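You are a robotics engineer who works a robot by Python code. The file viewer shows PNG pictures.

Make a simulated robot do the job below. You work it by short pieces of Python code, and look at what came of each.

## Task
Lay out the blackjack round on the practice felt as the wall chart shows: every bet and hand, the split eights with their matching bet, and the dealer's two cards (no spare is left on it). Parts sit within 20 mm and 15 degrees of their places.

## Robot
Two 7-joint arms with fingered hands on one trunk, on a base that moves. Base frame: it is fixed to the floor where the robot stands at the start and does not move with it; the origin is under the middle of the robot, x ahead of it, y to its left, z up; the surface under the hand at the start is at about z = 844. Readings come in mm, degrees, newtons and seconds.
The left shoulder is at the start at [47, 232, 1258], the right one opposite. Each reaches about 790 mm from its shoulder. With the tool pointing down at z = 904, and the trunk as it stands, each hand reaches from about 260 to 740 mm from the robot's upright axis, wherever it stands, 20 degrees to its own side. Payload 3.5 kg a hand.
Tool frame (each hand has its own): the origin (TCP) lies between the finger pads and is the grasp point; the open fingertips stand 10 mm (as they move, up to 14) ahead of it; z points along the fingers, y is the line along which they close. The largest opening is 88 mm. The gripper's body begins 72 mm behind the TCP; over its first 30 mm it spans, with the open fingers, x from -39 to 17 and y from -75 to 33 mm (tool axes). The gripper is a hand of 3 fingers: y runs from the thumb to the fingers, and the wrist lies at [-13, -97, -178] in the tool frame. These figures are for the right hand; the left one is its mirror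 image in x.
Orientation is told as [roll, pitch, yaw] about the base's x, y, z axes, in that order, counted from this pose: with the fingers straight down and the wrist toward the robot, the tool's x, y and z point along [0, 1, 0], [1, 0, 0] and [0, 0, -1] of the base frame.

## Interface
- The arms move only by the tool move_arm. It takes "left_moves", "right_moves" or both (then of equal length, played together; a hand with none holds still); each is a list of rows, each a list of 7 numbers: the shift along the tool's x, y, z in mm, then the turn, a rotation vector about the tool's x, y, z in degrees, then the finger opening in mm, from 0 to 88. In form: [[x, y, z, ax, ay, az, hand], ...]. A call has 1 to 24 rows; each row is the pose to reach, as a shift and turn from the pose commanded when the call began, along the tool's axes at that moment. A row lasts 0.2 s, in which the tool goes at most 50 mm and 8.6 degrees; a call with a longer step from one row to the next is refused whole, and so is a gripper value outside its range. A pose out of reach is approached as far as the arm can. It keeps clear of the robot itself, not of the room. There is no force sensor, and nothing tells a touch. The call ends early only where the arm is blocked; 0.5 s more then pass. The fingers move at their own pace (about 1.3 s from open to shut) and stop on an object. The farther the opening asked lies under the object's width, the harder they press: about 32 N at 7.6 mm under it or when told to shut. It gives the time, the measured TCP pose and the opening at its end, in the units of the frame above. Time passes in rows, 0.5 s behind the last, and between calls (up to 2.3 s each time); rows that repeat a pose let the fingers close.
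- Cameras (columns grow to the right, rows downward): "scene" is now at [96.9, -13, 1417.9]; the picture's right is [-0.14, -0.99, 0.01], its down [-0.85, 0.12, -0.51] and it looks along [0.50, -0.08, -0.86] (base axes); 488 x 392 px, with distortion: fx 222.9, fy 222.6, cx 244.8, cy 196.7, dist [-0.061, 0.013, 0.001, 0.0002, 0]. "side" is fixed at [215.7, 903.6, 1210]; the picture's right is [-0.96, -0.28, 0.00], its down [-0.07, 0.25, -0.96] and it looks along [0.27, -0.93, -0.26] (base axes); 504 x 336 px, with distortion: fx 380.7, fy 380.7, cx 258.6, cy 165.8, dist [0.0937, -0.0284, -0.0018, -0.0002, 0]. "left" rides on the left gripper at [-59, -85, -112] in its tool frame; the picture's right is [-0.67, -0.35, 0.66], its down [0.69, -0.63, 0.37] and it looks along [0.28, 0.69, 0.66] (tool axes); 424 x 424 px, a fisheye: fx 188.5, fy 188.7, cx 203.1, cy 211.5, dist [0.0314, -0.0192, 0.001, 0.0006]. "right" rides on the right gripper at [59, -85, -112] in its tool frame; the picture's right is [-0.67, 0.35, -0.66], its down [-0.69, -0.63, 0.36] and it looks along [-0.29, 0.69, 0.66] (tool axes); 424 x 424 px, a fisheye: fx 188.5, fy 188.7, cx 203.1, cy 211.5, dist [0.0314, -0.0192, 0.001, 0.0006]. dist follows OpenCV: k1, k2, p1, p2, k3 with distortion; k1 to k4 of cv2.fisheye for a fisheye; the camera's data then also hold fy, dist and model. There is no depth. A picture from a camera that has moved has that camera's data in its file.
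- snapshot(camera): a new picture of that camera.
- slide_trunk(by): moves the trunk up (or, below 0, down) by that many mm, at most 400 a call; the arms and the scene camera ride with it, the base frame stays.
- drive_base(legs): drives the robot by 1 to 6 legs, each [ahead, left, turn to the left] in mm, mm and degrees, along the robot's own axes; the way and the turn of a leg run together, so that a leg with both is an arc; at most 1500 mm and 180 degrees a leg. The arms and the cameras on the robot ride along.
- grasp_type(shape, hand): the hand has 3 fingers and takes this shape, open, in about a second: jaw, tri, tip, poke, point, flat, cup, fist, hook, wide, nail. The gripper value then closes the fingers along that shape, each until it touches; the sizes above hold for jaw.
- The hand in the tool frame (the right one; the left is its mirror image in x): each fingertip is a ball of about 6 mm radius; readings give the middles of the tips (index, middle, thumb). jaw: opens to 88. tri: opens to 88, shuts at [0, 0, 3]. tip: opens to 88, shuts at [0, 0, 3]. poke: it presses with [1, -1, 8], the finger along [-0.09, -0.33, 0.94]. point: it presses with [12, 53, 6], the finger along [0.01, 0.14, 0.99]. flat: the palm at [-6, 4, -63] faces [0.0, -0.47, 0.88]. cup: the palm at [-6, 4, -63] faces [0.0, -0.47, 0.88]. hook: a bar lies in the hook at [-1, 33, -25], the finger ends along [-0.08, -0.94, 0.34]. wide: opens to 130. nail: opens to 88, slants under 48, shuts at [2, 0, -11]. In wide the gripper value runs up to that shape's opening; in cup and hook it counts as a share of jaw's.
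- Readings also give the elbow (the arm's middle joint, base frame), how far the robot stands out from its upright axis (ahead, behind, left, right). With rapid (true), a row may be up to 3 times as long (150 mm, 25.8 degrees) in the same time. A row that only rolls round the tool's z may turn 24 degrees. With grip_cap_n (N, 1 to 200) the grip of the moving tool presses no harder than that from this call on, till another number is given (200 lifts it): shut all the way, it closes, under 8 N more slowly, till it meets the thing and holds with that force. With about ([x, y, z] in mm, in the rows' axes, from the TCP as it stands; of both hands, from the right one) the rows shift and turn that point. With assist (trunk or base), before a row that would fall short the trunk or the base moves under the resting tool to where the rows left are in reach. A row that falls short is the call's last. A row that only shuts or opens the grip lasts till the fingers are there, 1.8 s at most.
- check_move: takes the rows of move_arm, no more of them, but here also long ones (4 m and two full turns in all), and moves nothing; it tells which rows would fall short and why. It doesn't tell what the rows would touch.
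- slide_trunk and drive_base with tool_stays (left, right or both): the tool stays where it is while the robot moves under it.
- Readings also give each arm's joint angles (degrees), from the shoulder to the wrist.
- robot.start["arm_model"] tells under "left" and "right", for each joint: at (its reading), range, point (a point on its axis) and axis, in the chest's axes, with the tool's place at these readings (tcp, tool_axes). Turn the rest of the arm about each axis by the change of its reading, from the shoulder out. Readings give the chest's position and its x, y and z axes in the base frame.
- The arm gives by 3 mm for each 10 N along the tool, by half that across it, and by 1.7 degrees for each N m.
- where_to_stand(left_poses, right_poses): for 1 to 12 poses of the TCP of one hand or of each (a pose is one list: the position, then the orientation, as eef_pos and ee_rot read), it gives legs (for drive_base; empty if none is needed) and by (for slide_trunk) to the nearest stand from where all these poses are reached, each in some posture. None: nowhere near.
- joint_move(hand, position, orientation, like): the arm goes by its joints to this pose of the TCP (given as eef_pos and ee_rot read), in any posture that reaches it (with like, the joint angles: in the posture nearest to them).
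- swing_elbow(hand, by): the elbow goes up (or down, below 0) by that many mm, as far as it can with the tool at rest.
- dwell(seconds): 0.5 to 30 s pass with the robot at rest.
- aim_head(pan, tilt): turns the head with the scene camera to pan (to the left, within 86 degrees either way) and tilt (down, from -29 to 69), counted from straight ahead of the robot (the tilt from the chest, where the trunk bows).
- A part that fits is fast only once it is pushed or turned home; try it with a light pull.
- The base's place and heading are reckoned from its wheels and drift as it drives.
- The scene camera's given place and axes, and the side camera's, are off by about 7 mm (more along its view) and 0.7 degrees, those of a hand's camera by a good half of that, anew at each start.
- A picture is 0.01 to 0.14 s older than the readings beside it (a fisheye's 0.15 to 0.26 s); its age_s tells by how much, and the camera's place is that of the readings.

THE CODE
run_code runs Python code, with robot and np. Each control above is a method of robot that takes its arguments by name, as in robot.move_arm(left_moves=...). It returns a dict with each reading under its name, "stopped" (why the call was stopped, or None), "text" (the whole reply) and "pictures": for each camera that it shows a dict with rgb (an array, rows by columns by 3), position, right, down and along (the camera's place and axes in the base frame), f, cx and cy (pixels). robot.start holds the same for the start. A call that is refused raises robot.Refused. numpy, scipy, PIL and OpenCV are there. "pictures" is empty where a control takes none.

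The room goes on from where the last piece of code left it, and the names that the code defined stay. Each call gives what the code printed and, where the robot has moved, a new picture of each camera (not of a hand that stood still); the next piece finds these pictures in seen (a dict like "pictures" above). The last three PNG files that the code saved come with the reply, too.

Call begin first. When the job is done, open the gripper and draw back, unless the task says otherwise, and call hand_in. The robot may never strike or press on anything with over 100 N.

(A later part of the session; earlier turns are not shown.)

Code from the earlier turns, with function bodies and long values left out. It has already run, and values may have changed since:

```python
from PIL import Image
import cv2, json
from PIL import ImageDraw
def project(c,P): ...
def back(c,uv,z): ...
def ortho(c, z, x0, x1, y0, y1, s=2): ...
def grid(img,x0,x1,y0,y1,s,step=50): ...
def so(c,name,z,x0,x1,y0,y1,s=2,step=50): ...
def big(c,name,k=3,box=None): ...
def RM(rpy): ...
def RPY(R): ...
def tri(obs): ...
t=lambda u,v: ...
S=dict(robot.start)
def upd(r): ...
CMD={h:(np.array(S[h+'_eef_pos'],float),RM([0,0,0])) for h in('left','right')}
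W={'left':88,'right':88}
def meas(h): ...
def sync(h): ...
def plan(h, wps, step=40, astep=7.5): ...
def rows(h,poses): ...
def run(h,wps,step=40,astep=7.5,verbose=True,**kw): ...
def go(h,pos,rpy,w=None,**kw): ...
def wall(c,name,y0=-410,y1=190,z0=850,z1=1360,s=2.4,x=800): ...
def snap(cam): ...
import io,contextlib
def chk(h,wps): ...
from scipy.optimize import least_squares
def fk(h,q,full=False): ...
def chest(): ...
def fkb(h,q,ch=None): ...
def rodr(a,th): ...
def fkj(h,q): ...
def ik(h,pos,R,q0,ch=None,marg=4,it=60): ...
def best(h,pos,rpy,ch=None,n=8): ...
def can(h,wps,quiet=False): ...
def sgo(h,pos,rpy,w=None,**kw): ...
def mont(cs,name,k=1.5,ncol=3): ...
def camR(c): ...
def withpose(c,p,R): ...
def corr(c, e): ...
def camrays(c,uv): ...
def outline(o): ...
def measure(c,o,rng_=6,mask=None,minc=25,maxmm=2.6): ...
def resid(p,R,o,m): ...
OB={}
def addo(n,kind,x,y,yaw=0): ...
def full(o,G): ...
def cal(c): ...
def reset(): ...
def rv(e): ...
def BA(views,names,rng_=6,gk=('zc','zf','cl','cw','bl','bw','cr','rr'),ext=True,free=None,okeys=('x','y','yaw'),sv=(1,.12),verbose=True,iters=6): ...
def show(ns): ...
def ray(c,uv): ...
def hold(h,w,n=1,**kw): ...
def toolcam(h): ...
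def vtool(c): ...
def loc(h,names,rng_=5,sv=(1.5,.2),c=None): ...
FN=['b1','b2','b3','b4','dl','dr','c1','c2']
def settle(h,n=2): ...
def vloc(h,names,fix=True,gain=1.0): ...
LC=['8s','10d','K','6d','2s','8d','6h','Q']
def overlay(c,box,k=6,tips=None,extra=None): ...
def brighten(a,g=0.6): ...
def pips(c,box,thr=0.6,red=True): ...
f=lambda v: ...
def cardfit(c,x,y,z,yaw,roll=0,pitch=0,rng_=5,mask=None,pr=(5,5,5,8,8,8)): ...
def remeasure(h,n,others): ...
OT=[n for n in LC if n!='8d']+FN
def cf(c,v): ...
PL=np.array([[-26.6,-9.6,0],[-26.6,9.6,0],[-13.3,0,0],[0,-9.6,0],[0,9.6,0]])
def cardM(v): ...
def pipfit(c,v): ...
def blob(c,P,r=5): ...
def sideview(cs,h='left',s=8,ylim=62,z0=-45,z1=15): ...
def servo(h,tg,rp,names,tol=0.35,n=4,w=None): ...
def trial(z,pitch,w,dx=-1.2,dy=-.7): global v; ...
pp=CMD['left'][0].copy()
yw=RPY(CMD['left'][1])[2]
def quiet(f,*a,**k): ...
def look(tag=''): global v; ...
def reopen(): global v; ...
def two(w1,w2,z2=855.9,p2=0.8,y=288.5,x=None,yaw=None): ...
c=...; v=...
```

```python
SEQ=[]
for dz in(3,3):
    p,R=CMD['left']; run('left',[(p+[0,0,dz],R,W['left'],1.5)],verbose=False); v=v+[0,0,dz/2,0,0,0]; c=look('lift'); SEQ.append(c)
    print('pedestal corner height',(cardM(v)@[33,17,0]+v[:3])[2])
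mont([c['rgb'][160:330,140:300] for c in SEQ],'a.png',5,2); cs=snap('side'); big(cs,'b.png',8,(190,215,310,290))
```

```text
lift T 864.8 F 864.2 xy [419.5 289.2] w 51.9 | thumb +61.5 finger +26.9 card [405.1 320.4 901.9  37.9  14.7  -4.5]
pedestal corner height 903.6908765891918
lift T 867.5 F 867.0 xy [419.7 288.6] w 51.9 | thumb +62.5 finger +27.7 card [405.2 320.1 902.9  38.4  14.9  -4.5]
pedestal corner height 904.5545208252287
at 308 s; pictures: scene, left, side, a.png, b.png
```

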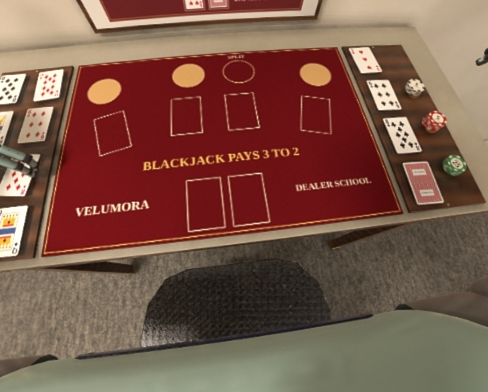

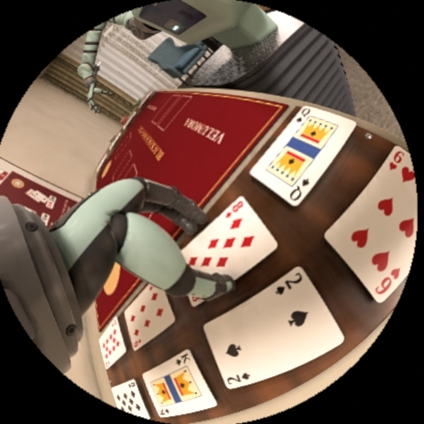

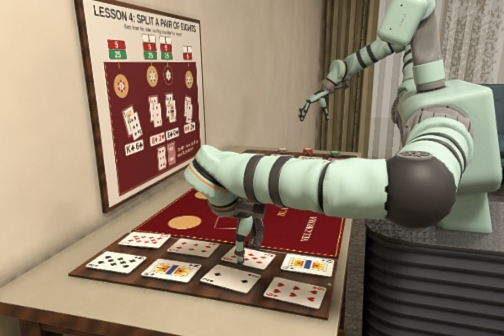

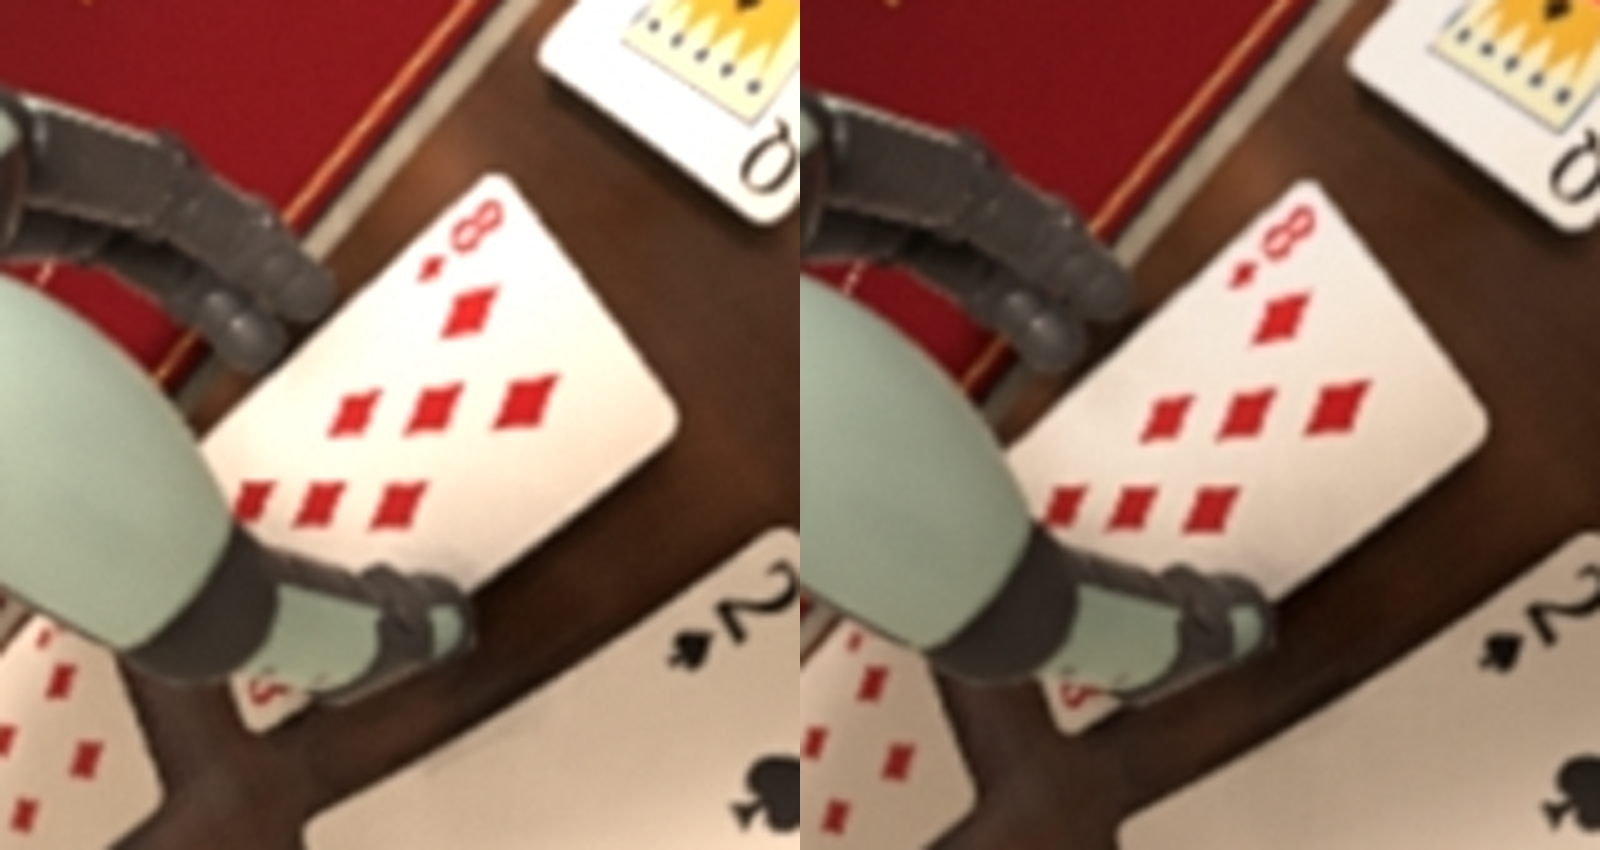

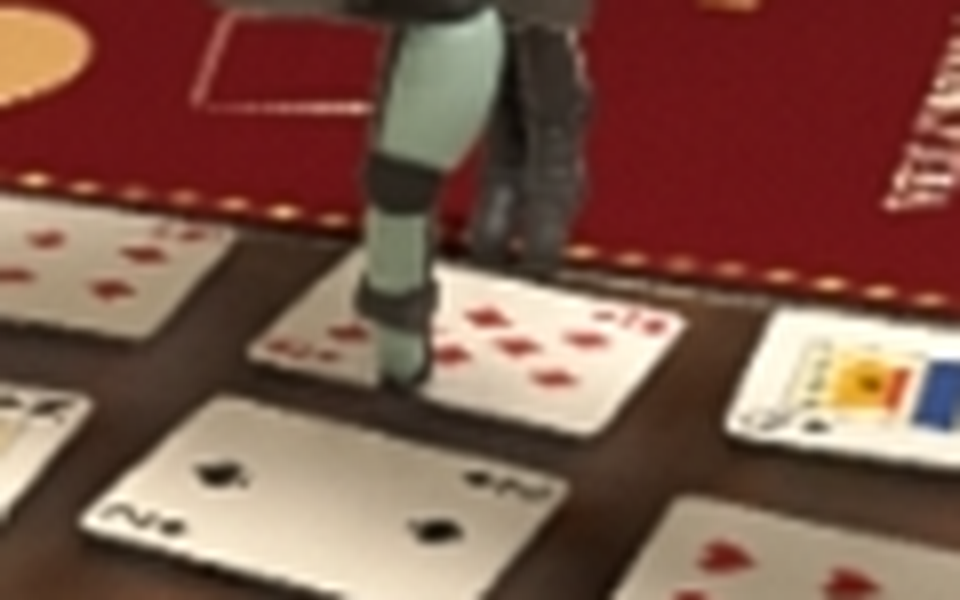

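```python
quiet(hold,'left',64,8,grip_cap_n=3); p,R,c=quiet(vloc,'left',OT); v=pipfit(c,np.array([419.,290,857.7,0,0,-10]))
def one(T,F,w,y=None,yaw=None,x=None,cap=1):
    global v
    rp=[0,np.degrees((T-F)/70),-90+(v[5] if yaw is None else yaw)]
    quiet(servo,'left',[v[0]-1.2,v[1]-.5,(T+F)/2+.5],[0,rp[1],-90+v[5]],OT,tol=1,n=1)
    quiet(hold,'left',60,4,grip_cap_n=cap)
    quiet(servo,'left',[v[0]-1.2 if x is None else x,v[1]-.5 if y is None else y,(T+F)/2],rp,OT,tol=.3); look('pre')
    hold('left',w,6); look('s1 '); return look('s1 ')
c=one(858.6,859.2,52,y=286,yaw=-6)
```

```text
[418.9 292.3 857.7  -0.8   0.5  -8.4] res 0.03 thumb/finger edge [[423.1, 320.8, 857.3], [414.7, 263.8, 858.0]] 63.4
pre T 858.3 F 859.2 xy [417.1 285.6] w 60.1 | thumb +0.4 finger +0.5 card [418.2 288.4 858.2  -0.3   0.5  -6.9]
s1  T 858.3 F 859.2 xy [417.1 285.6] w 52.1 | thumb +12.5 finger -1.9 card [420.4 287.3 863.   14.2   2.7  -9.9]
s1  T 858.3 F 859.2 xy [417.1 285.6] w 52.1 | thumb +12.4 finger -1.9 card [420.4 287.3 863.   14.1   2.7  -9.9]
at 319 s; pictures: scene, left, side
```

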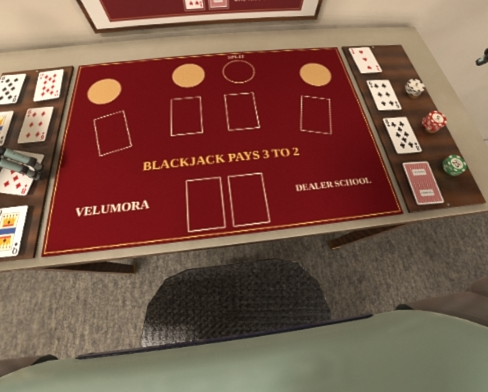

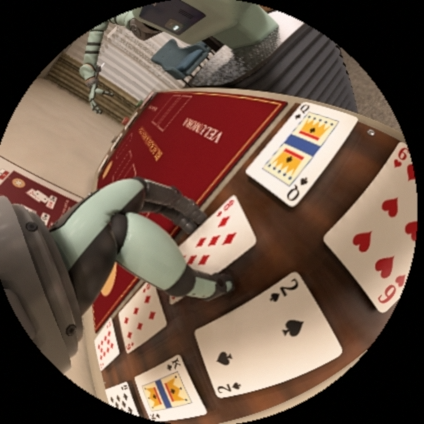

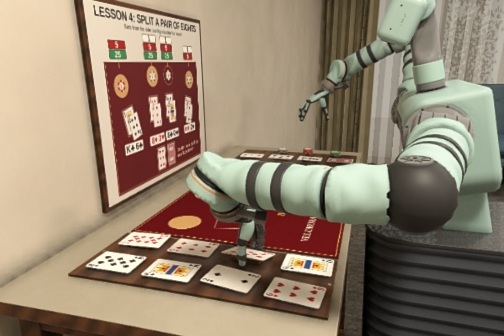

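```python
def pipfit(c,v):
    k=cal(c); a=c['rgb'].astype(float); wgt=np.clip(((a[...,0]-a[...,1])/(a[...,0]+1)-0.2)/0.5,0,1)
    n,lab,st,cen=cv2.connectedComponentsWithStats(((wgt>0.3)&(a[...,0]>130)).astype(np.uint8))
    cand=[i for i in range(1,n) if 25<st[i,4]<220]; yy,xx=np.mgrid[:424,:424]; C={}
    def ce(i):
        if i not in C:
            mm=cv2.dilate((lab==i).astype(np.uint8),np.ones((3,3)))*wgt; C[i]=[(xx*mm).sum()/mm.sum(),(yy*mm).sum()/mm.sum()]
        return C[i]
    bestv=None
    for v0 in [v]+[np.array([v[0],v[1],857.7+25*abs(np.sin(np.radians(r_))),r_,0,v[5]]) for r_ in(0,12,-12,25,-25)]:
        ids=[min(cand,key=lambda i:np.linalg.norm(cen[i]-q)) for q in project(k,PL@cardM(v0).T+v0[:3])]
        if len(set(ids))<5: continue
        B=[ce(i) for i in ids]
        s_=least_squares(lambda v:(project(k,PL@cardM(v).T+v[:3])-B).ravel(),v0)
        if bestv is None or s_.cost<bestv.cost: bestv=s_
        if s_.cost<.05: break
    v=bestv.x
    if np.abs(bestv.fun).max()>.6: print('BADFIT')
    E=np.array([[0,28.8,0],[0,-28.8,0]])@cardM(v).T+v[:3]; print(np.round(v,1),'res',round(np.abs(bestv.fun).max(),2),'thumb/finger edge',np.round(E,1).tolist(),c['S']['left_width']); return v
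def lift(dz,st=4):
    global v
    p,R=CMD['left']; run('left',[(p+[0,0,dz],R,W['left'],st)],verbose=False); v=v+[0,0,dz/2,0,0,0]; return look('lift')
for T,F in((858.6,858.2),(859.4,858.6),(859.4,859.4)):
    reopen(); print(T,F)
    c=one(T,F,52,y=284,yaw=-4,x=421)
    if abs(v[3])<2.5:
        lift(4)
        if v[2]>860: break
```

```text
858.6 858.2
pre T 859.0 F 858.2 xy [421.2 284.1] w 59.0 | thumb -0.7 finger -0.2 card [419.3 285.5 857.3  -0.8   0.1  -7.3]
s1  T 859.0 F 858.1 xy [421.2 284.1] w 50.4 | thumb -1.7 finger +10.3 card [418.  283.1 862.1 -12.3  -1.4  -8.9]
s1  T 859.0 F 858.1 xy [421.2 284.1] w 50.4 | thumb -1.6 finger +10.3 card [418.  283.2 862.1 -12.3  -1.4  -8.9]
859.4 858.6
pre T 859.2 F 858.4 xy [420.5 284. ] w 59.7 | thumb +0.1 finger -0.1 card [418.7 285.1 857.7  -0.1   0.1  -7.6]
s1  T 859.2 F 858.5 xy [420.5 284. ] w 50.8 | thumb -2.1 finger +9.6 card [417.6 282.9 861.5 -12.1  -1.4  -9.8]
s1  T 859.2 F 858.5 xy [420.4 284. ] w 50.8 | thumb -2.1 finger +9.6 card [417.6 282.9 861.5 -12.1  -1.4  -9.8]
859.4 859.4
pre T 859.3 F 859.1 xy [420.8 284.8] w 59.0 | thumb -0.4 finger -0.1 card [418.4 285.  857.5  -0.6   0.4  -8. ]
s1  T 859.3 F 859.1 xy [420.8 284.8] w 54.1 | thumb +0.2 finger +0.6 card [418.3 286.3 858.2  -0.7   0.4  -7.3]
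s1  T 859.3 F 859.2 xy [420.8 284.8] w 54.1 | thumb +0.3 finger +0.7 card [418.3 286.3 858.2  -0.7   0.4  -7.2]
lift T 863.5 F 863.4 xy [420.2 284.4] w 51.2 | thumb -1.0 finger +4.0 card [418.3 288.  859.3  -5.3   0.3  -8.2]
at 351 s; pictures: scene, left, side
```

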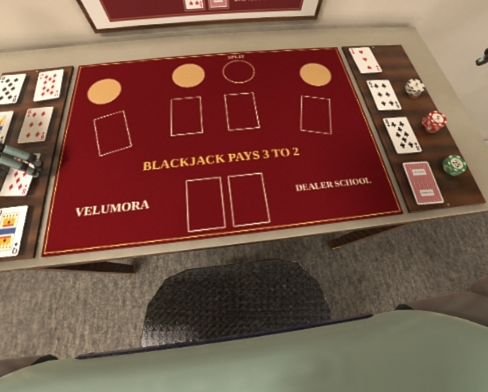

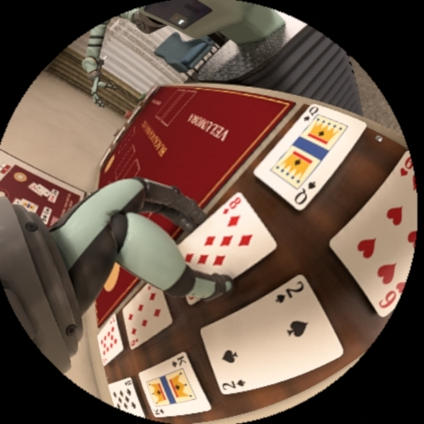

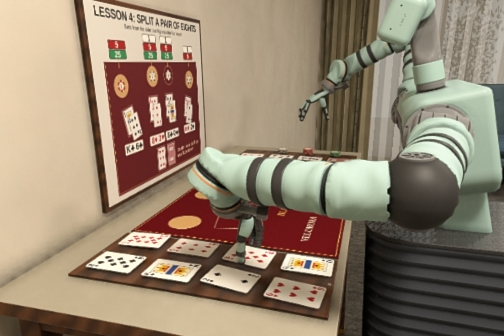

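```python
quiet(hold,'left',66,8,grip_cap_n=5); p,R=CMD['left']; run('left',[(p+[0,0,25],R,66,6)],verbose=False)
go('left',[445,284,900],[0,0,-93],66,verbose=False)
OB['8d'].update(x=418.5,y=287,yaw=-8)
v,k,c=remeasure('left','8d',LC+FN); OB['8d'].update(x=v[0],y=v[1],yaw=v[5])
sgo('left',[400,330,1000],[0,0,-50],66)
sgo('left',[330,420,1100],[0,0,10],66)
r=sgo('left',[315,622,1176],[0,0,20],66)
TR=[]
for w in(57,48,40,32,24,16,8,0):
    hold('left',w,6); cs=snap('side'); c=snap('left'); TR.append((w,cs,c)); print(w,S['left_width'],S['left_fingertips'])
ims=[]
for w,cs,c in TR:
    im=Image.fromarray(brighten(sideview(cs,s=5,ylim=65,z0=-85,z1=15),0.7)); d=ImageDraw.Draw(im,'RGBA'); d.text((5,5),str(w),fill=(0,0,255))
    for q in range(-60,61,20): d.line([((65-q)*5,0),((65-q)*5,500)],fill=(0,255,255,70))
    for q in range(-80,11,20): d.line([(0,(q+85)*5),(650,(q+85)*5)],fill=(0,255,255,70))
    ims.append(np.array(im))
mont(ims,'a.png',1,3)
```

```text
vis [444.5 284.  901.3] [  0.19  -0.05 -93.1 ] d [-0.5 -0.   1.3] [-0.1 -0.2 -0.1] n 231 read [445.6, 284.4, 899.3] w 64.0
  card 8d [418.7 287.2 857.3  -0.2  -0.   -7.7] 31
left at [403.1, 332.8, 998.2] [0.0, -0.4, -49.9] w 64.2 err [ 3.1  2.8 -1.8] t 357.3
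   q [-17.2, 87.9, 50.8, 107.1, 147.0, -95.1, -6.9] elbow [77.7, 444.1, 1077.0]
left at [330.8, 419.7, 1099.1] [-0.2, -0.3, 10.6] w 64.2 err [ 0.8 -0.3 -0.9] t 359.3
   q [-39.7, 81.3, 92.7, 111.9, 133.2, -113.7, 55.4] elbow [11.5, 435.8, 1093.2]
left at [314.4, 620.6, 1174.7] [0.0, 0.0, 20.2] w 64.2 err [-0.6 -1.4 -1.3] t 361.6
   q [-36.3, 101.0, 99.7, 50.2, 123.5, -126.4, 26.6] elbow [93.3, 430.1, 1154.6]
57 57.9 [[-6.8, 34.0, 3.4], [8.2, 33.7, 3.0], [0.5, -34.8, 3.3]]
48 47.8 [[-7.0, 31.2, 3.0], [8.1, 30.1, 3.3], [-0.1, -30.4, 3.1]]
40 40.1 [[-6.7, 25.9, 3.0], [7.1, 25.7, 3.2], [0.6, -27.6, 1.9]]
32 32.3 [[-6.4, 22.3, 3.3], [8.2, 22.1, 3.2], [0.1, -22.5, 3.1]]
24 26.0 [[-6.5, 17.7, 2.8], [7.6, 18.0, 2.7], [0.2, -18.8, 1.9]]
16 15.1 [[-7.2, 14.0, 3.0], [6.9, 13.6, 3.6], [0.7, -14.7, 2.5]]
8 7.2 [[-7.5, 9.0, 3.0], [7.3, 9.6, 2.9], [-0.6, -10.0, 3.6]]
0 0.0 [[-7.6, 3.9, 2.6], [8.2, 3.5, 2.7], [-0.2, -3.5, 2.2]]
at 376 s; pictures: scene, left, side, a.png
```

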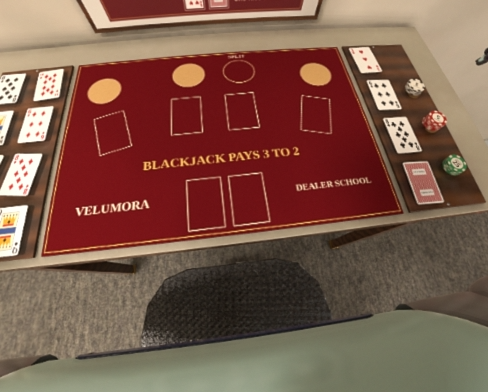

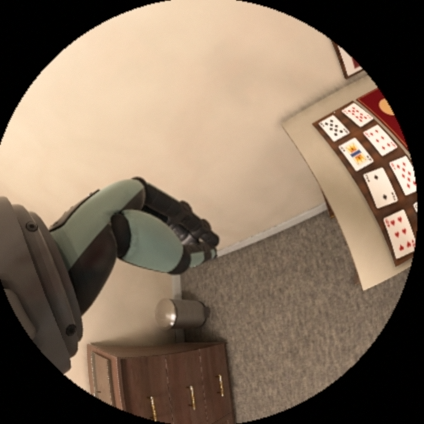

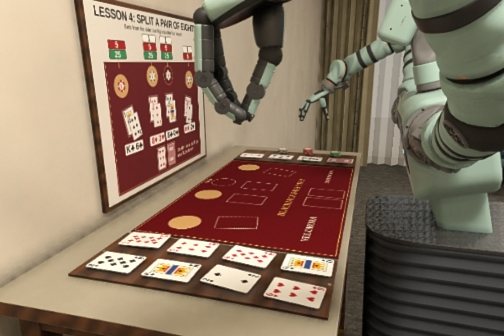

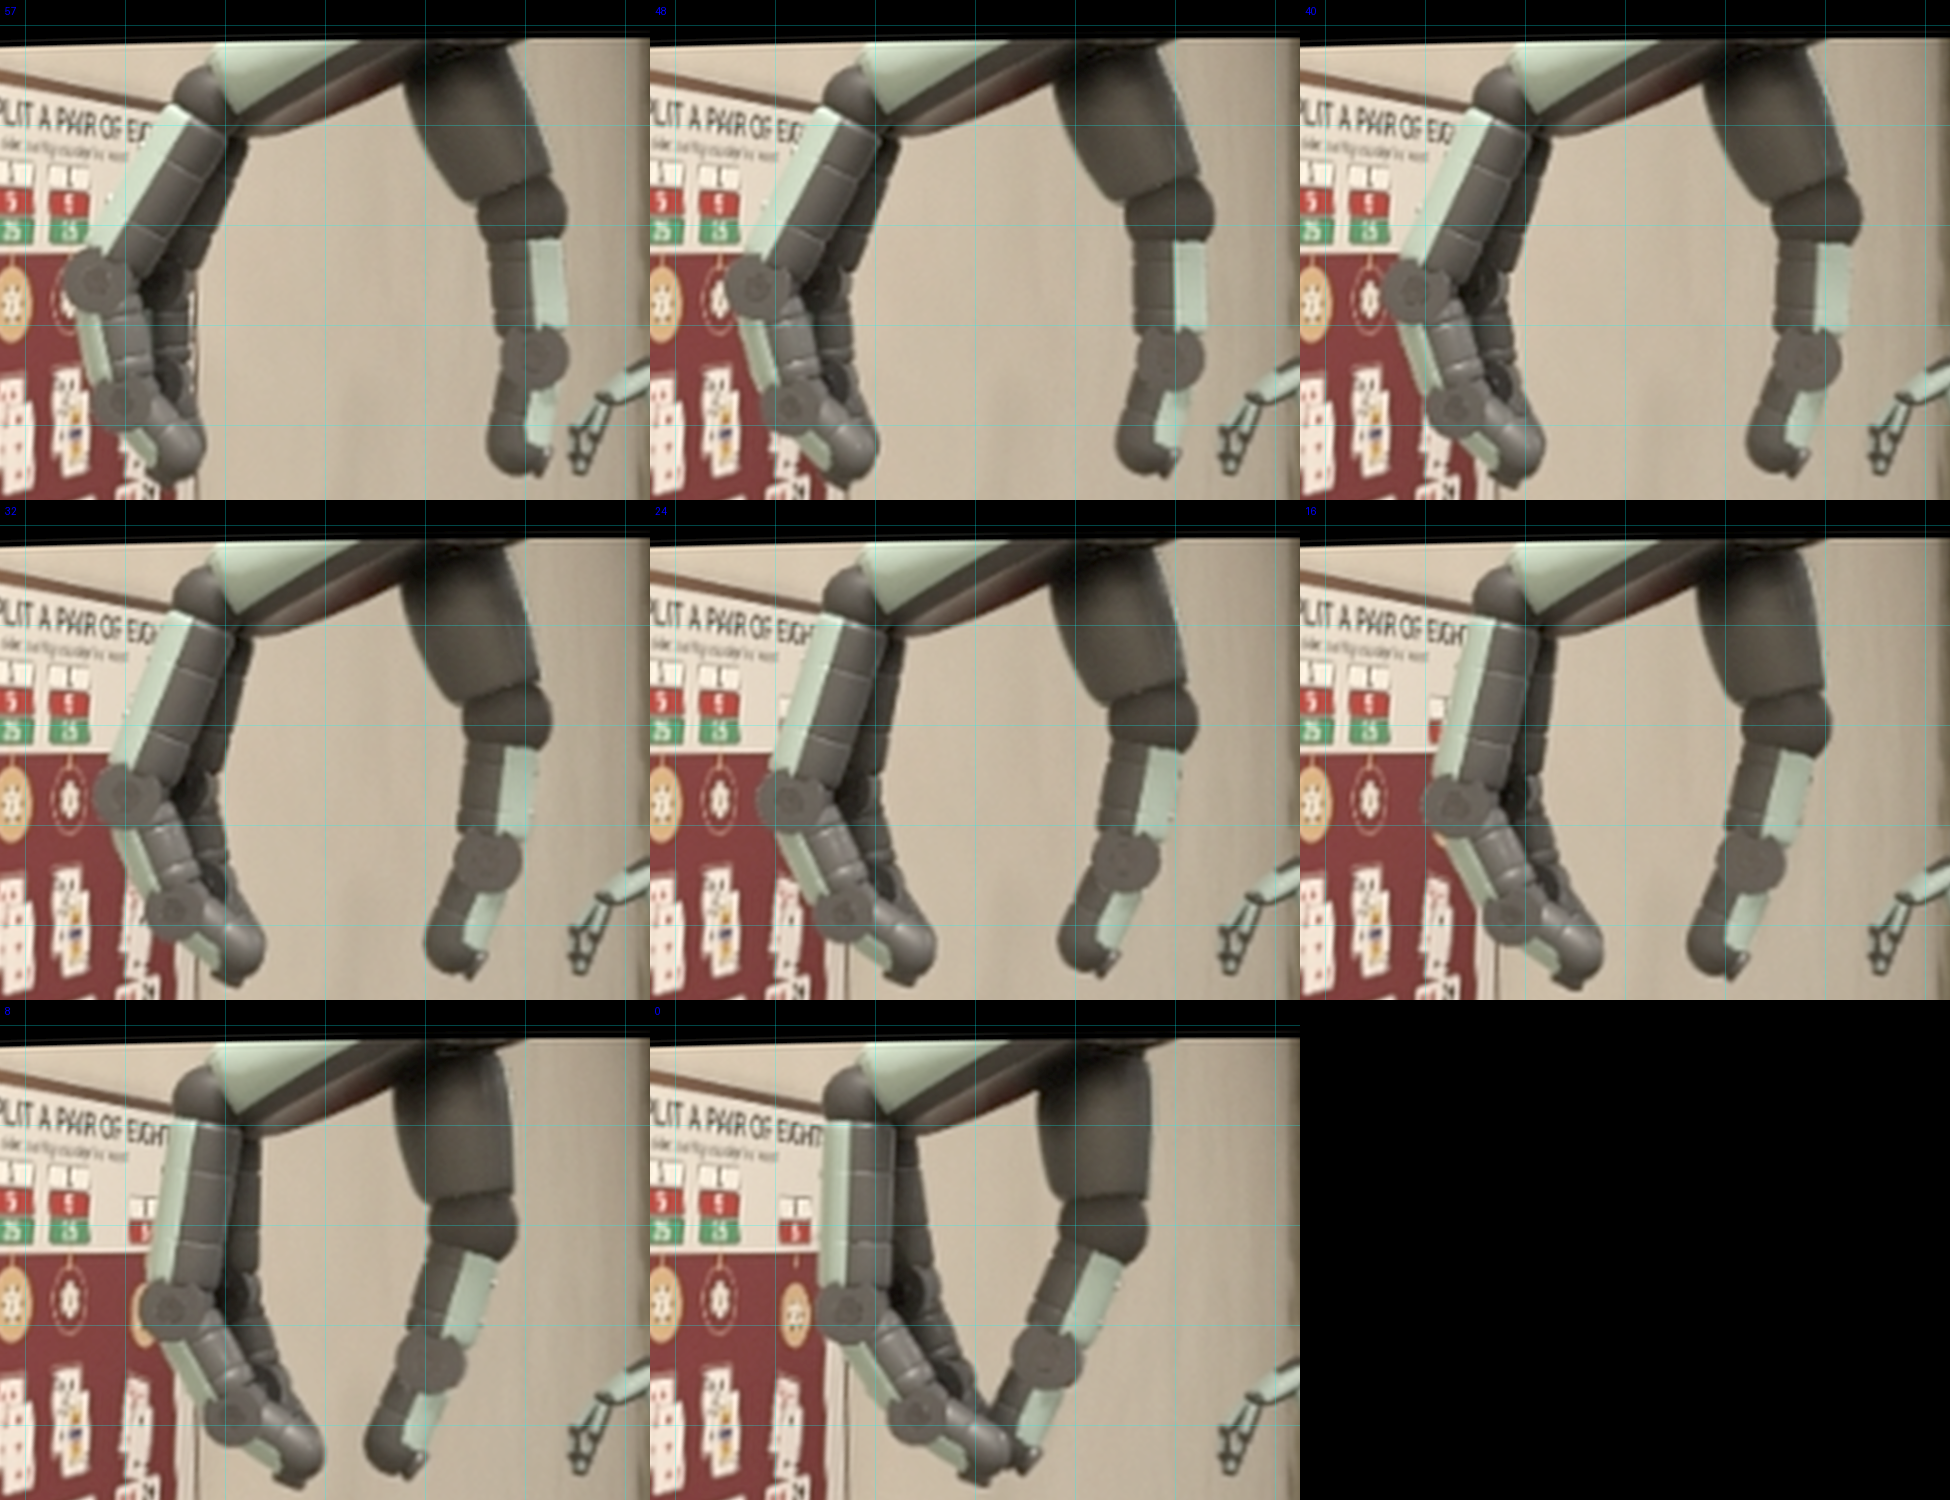

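```python
hold('left',66,1,grip_cap_n=10)
sgo('left',[380,400,1050],[0,0,-20],66)
sgo('left',[450,300,940],[0,0,-60],66)
o=OB['8d']; v=np.array([o['x'],o['y'],857.7,0,0,o['yaw']])
go('left',[o['x']+1,o['y']-.5,900],[0,-1.5,-90+o['yaw']],66,verbose=False)
go('left',[o['x']+1,o['y']-.5,873],[0,-1.5,-90+o['yaw']],66,step=15,verbose=False); quiet(vloc,'left',OT)
quiet(servo,'left',[o['x']+1,o['y']-.5,859],[0,-1.5,-90+o['yaw']],OT,tol=1)
hold('left',60,4,grip_cap_n=1)
quiet(servo,'left',[419,288,858.4],[0,-1.8,-90],OT,tol=.3); look('pre')
def fpose(Fp,gam,yaw,w):
    R=RM([0,gam,yaw]); return np.array(Fp,float)-R@[0,w/2+6,3],R,w
def stage(h,Fp,gam,yaw,w,wait=3,step=1.2):
    p,R,w=fpose(Fp,gam,yaw,w); return run(h,[(p,R,w,step)]+[(p,R,w)]*wait,astep=1.5,verbose=False)
FP=np.array([419,288-28.3-6,859.5-3])
stage('left',FP,-1.8,-90,56); look('56')
stage('left',FP,-1.8,-90,52); look('52')
FP[2]=858-3
stage('left',FP,0,-90,48); c=look('48')
big(c,'a.png',5,(140,160,310,330))
```

```text
left at [381.3, 402.0, 1051.0] [0.1, 0.3, -19.6] w 65.2 err [1.3 2.  1. ] t 379.1
   q [-29.6, 84.8, 72.4, 104.5, 138.1, -100.9, 19.1] elbow [45.1, 441.6, 1083.2]
left at [452.6, 300.6, 938.5] [0.0, 0.1, -59.5] w 65.2 err [ 2.6  0.6 -1.5] t 380.9
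   q [-7.8, 105.5, 17.5, 101.9, 153.2, -69.4, -36.9] elbow [127.2, 431.8, 1146.4]
pre T 857.4 F 859.4 xy [419.3 288.4] w 59.2 | thumb -0.0 finger +0.0 card [418.6 288.7 857.7  -0.3   0.   -6.8]
56 T 857.5 F 859.6 xy [418.8 288.2] w 55.7 | thumb +1.9 finger +0.0 card [417.5 288.8 858.7   1.6   0.1  -0.7]
52 T 857.5 F 859.6 xy [418.9 286. ] w 50.4 | thumb +13.0 finger -1.8 card [417.  287.7 863.3  14.6  -0.2   1.3]
48 T 857.4 F 857.2 xy [418.9 283.4] w 47.5 | thumb +19.9 finger -3.2 card [416.7 285.6 866.1  23.3  -0.6   1.6]
at 394 s; pictures: scene, left, side, a.png
```

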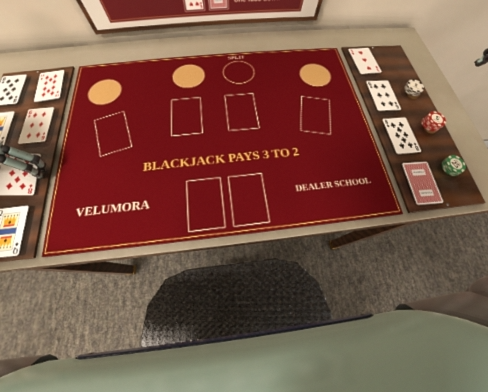

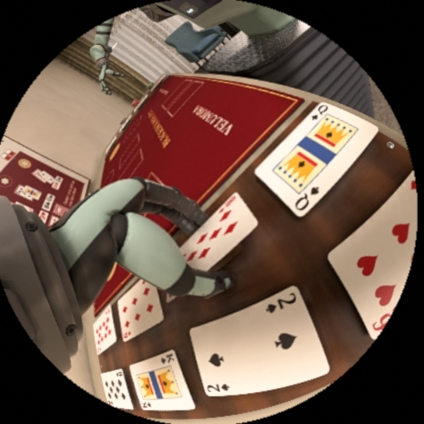

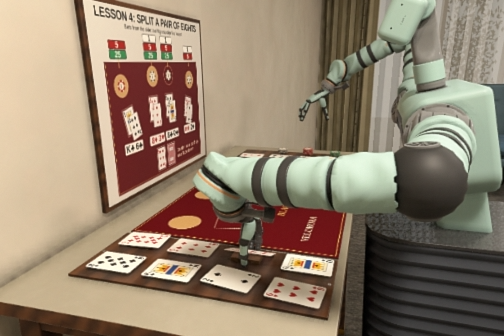

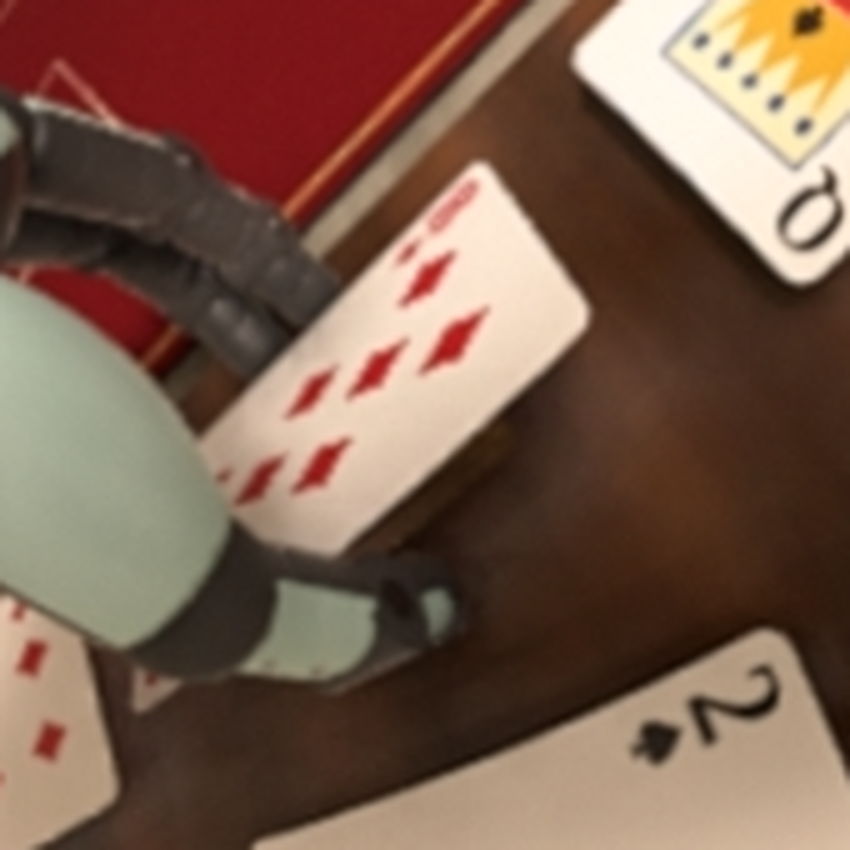

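```python
def state(h,names,tag=''):
    p,R,c=quiet(vloc,h,names,fix=False); tp=S[h+'_fingertips']; w=S[h+'_width']
    f=p+R@[0,w/2+6,3]; th=p+R@[0,-w/2-6,3]
    print(tag,'w',w,'rpy',np.round(RPY(R),1),'finger',np.round(f,1),'thumb',np.round(th,1),'n',c['nobs']); return c
def three(c,name='a.png',box=(140,160,310,330)):
    cs=snap('side'); sc=snap('scene'); p=np.array(S[c['name']+'_eef_pos'])
    ims=[cv2.resize(c['rgb'][box[1]:box[3],box[0]:box[2]],(600,600),interpolation=cv2.INTER_CUBIC)]
    for k,r_ in((cs,45),(sc,45)):
        u=np.clip(project(k,p+[0,0,10]).astype(int),r_,np.array(k['rgb'].shape[1::-1])-r_); ims.append(cv2.resize(k['rgb'][u[1]-r_:u[1]+r_,u[0]-r_:u[0]+r_],(600,600),interpolation=cv2.INTER_CUBIC))
    Image.fromarray(brighten(np.hstack(ims),.8)).save(name)
upd(robot.aim_head(pan=45,tilt=52))
FP[2]=857.6-3
stage('left',FP,10,-90,48); c=state('left',OT); three(c,'a.png')
stage('left',FP,11,-90,44); c=state('left',OT); three(c,'b.png')
```

```text
w 47.4 rpy [  0.2   9.9 -89.6] finger [419.7 254.3 854.1] thumb [419.3 312.8 864.3] n 210
 w 44.1 rpy [  0.2  10.6 -89.6] finger [419.4 254.  854.4] thumb [419.  309.1 864.7] n 211
at 400 s; pictures: scene, left, side, a.png, b.png
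```

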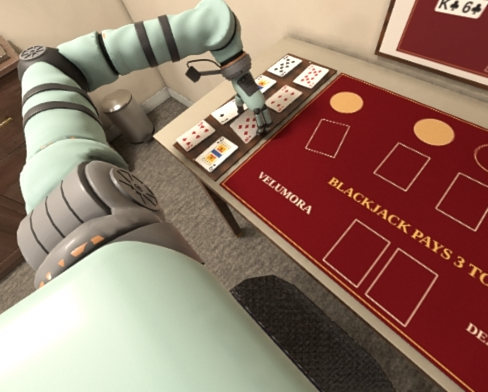

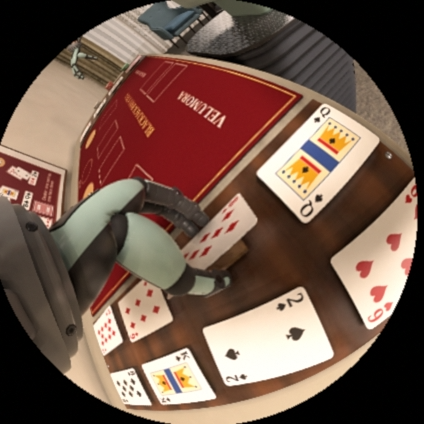

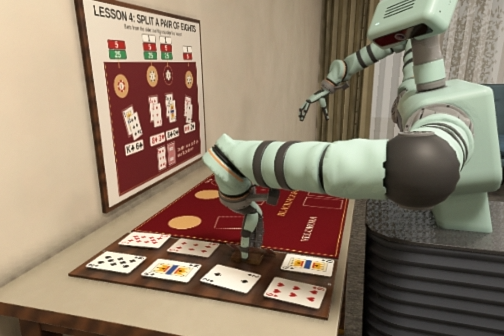

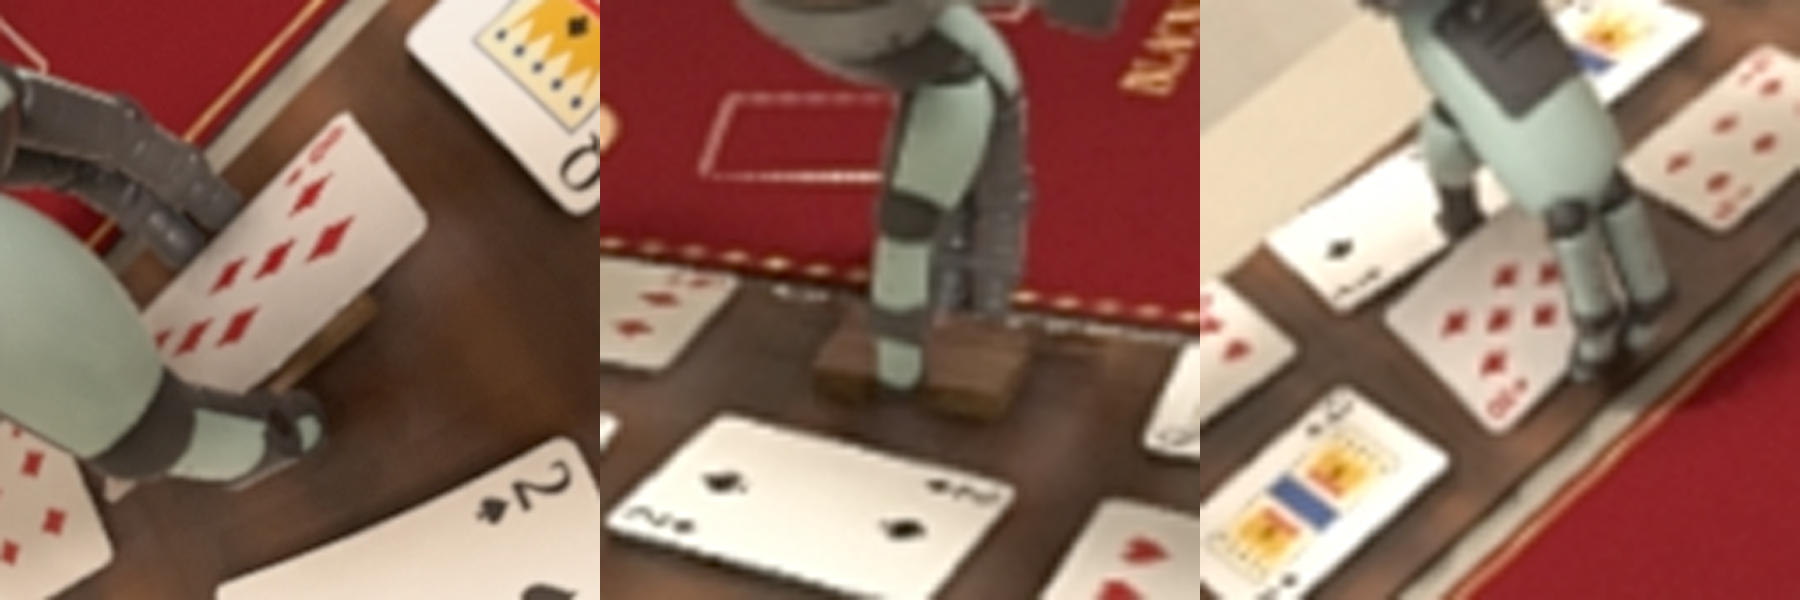

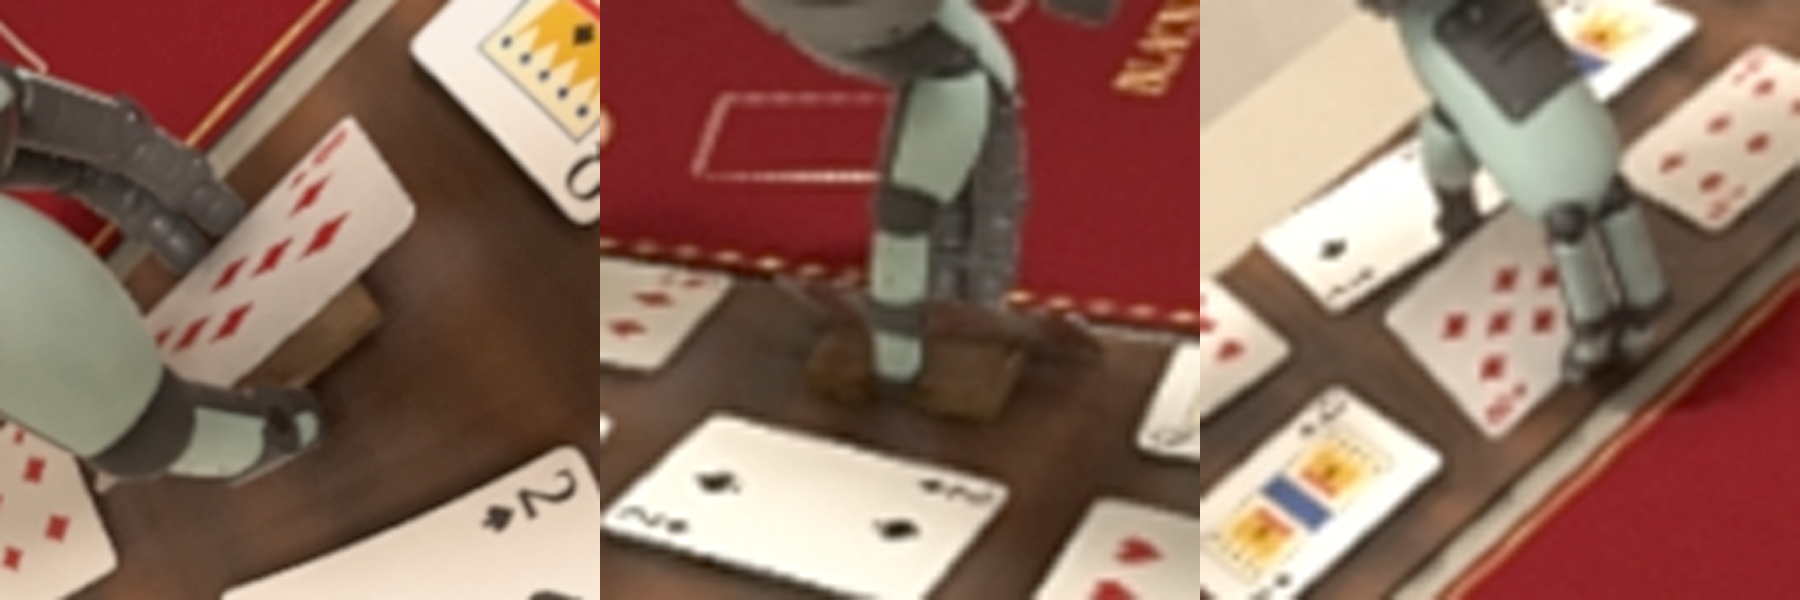

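```python
def gam(w,dz=9.5): return float(np.degrees(np.arcsin(dz/(w+12))))
for w,nm in((40,None),(36,'a.png'),(32,None),(28,'b.png')):
    stage('left',FP,gam(w),-90,w); c=state('left',OT)
    if nm: three(c,nm)
```

```text
w 40.7 rpy [  0.2  10.5 -89.6] finger [418.6 253.7 854. ] thumb [418.3 305.5 863.6] n 213
 w 36.6 rpy [  0.1  11.2 -89.6] finger [419.1 253.5 853.9] thumb [418.8 301.1 863.3] n 215
 w 32.0 rpy [  0.   12.4 -89.6] finger [419.4 254.3 854. ] thumb [419.1 297.3 863.5] n 218
 w 29.4 rpy [ -0.   13.7 -89.7] finger [419.2 252.8 854.1] thumb [419.  293.  863.9] n 224
at 407 s; pictures: scene, left, side, a.png, b.png
```

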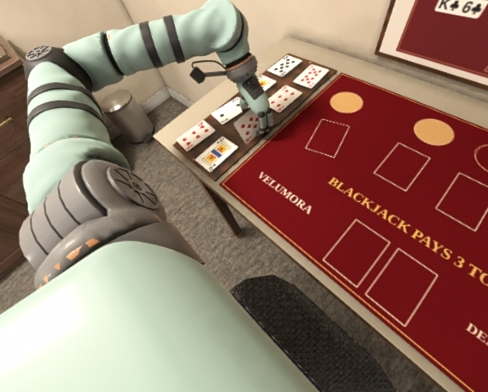

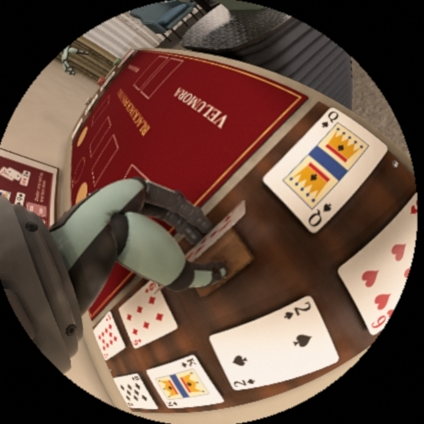

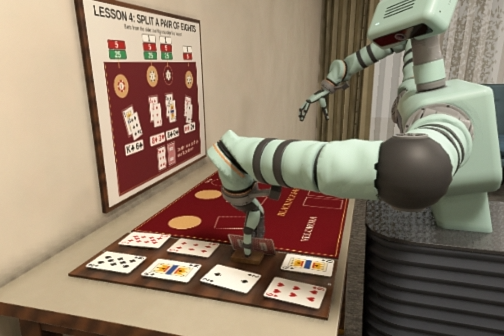

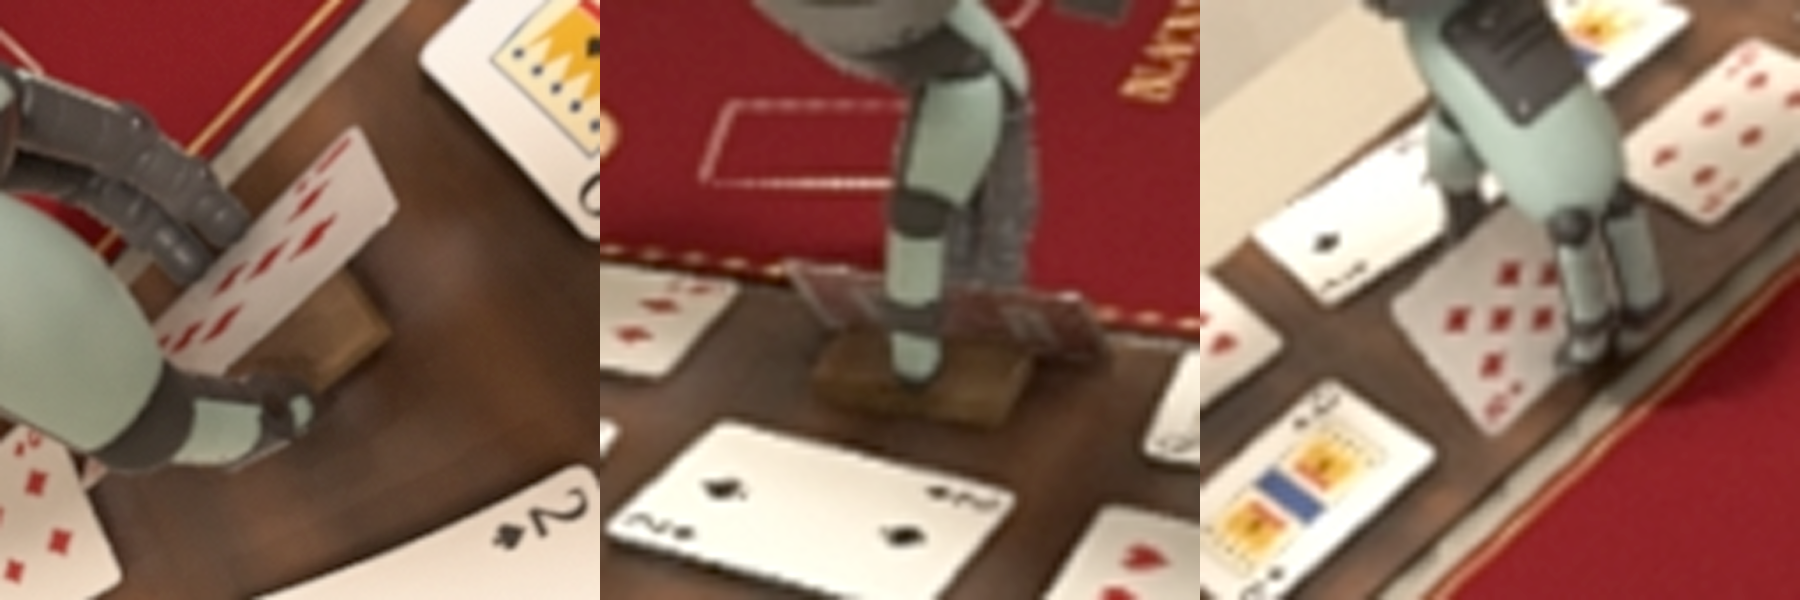

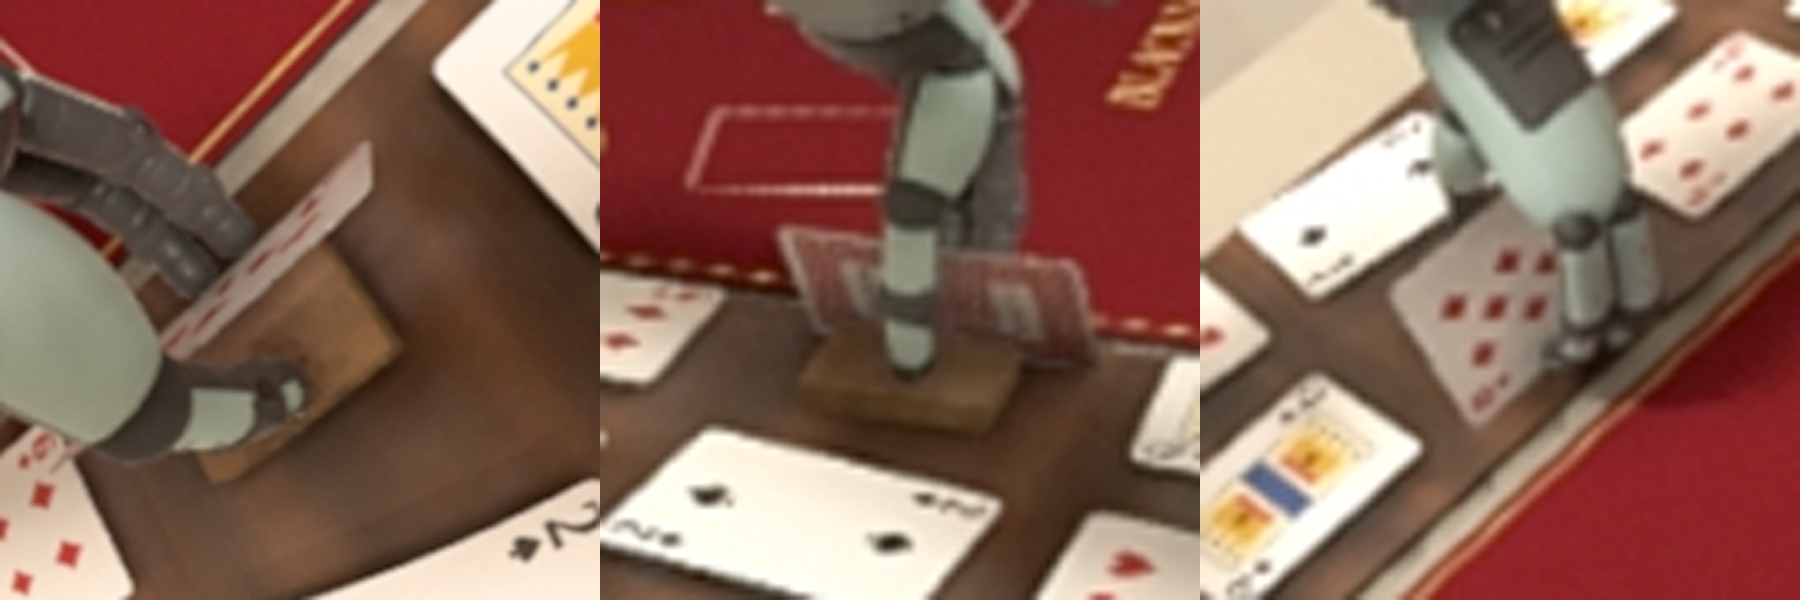

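```python
for w,zf,zt,yf,nm in((24,854.6,864,253.7,None),(20,855.5,864,254,'a.png'),(16,859,864.5,254.5,None),(12,863,865.5,255.2,'b.png')):
    stage('left',[419,yf,zf],gam(w,zt-zf),-90,w); c=state('left',OT)
    if nm: three(c,nm)
```

```text
w 27.0 rpy [ -0.1  14.8 -89.7] finger [418.8 252.1 853.7] thumb [418.6 289.8 863.7] n 231
 w 22.7 rpy [  0.2  15.2 -89.7] finger [419.3 253.5 854.7] thumb [419.1 287.  863.8] n 231
 w 15.2 rpy [ -0.1  11.3 -89.7] finger [419.7 255.2 858.3] thumb [419.6 281.9 863.7] n 219
 w 11.8 rpy [ -0.    5.8 -89.7] finger [419.5 255.3 862.8] thumb [419.3 279.  865.2] n 199
at 415 s; pictures: scene, left, side, a.png, b.png
```

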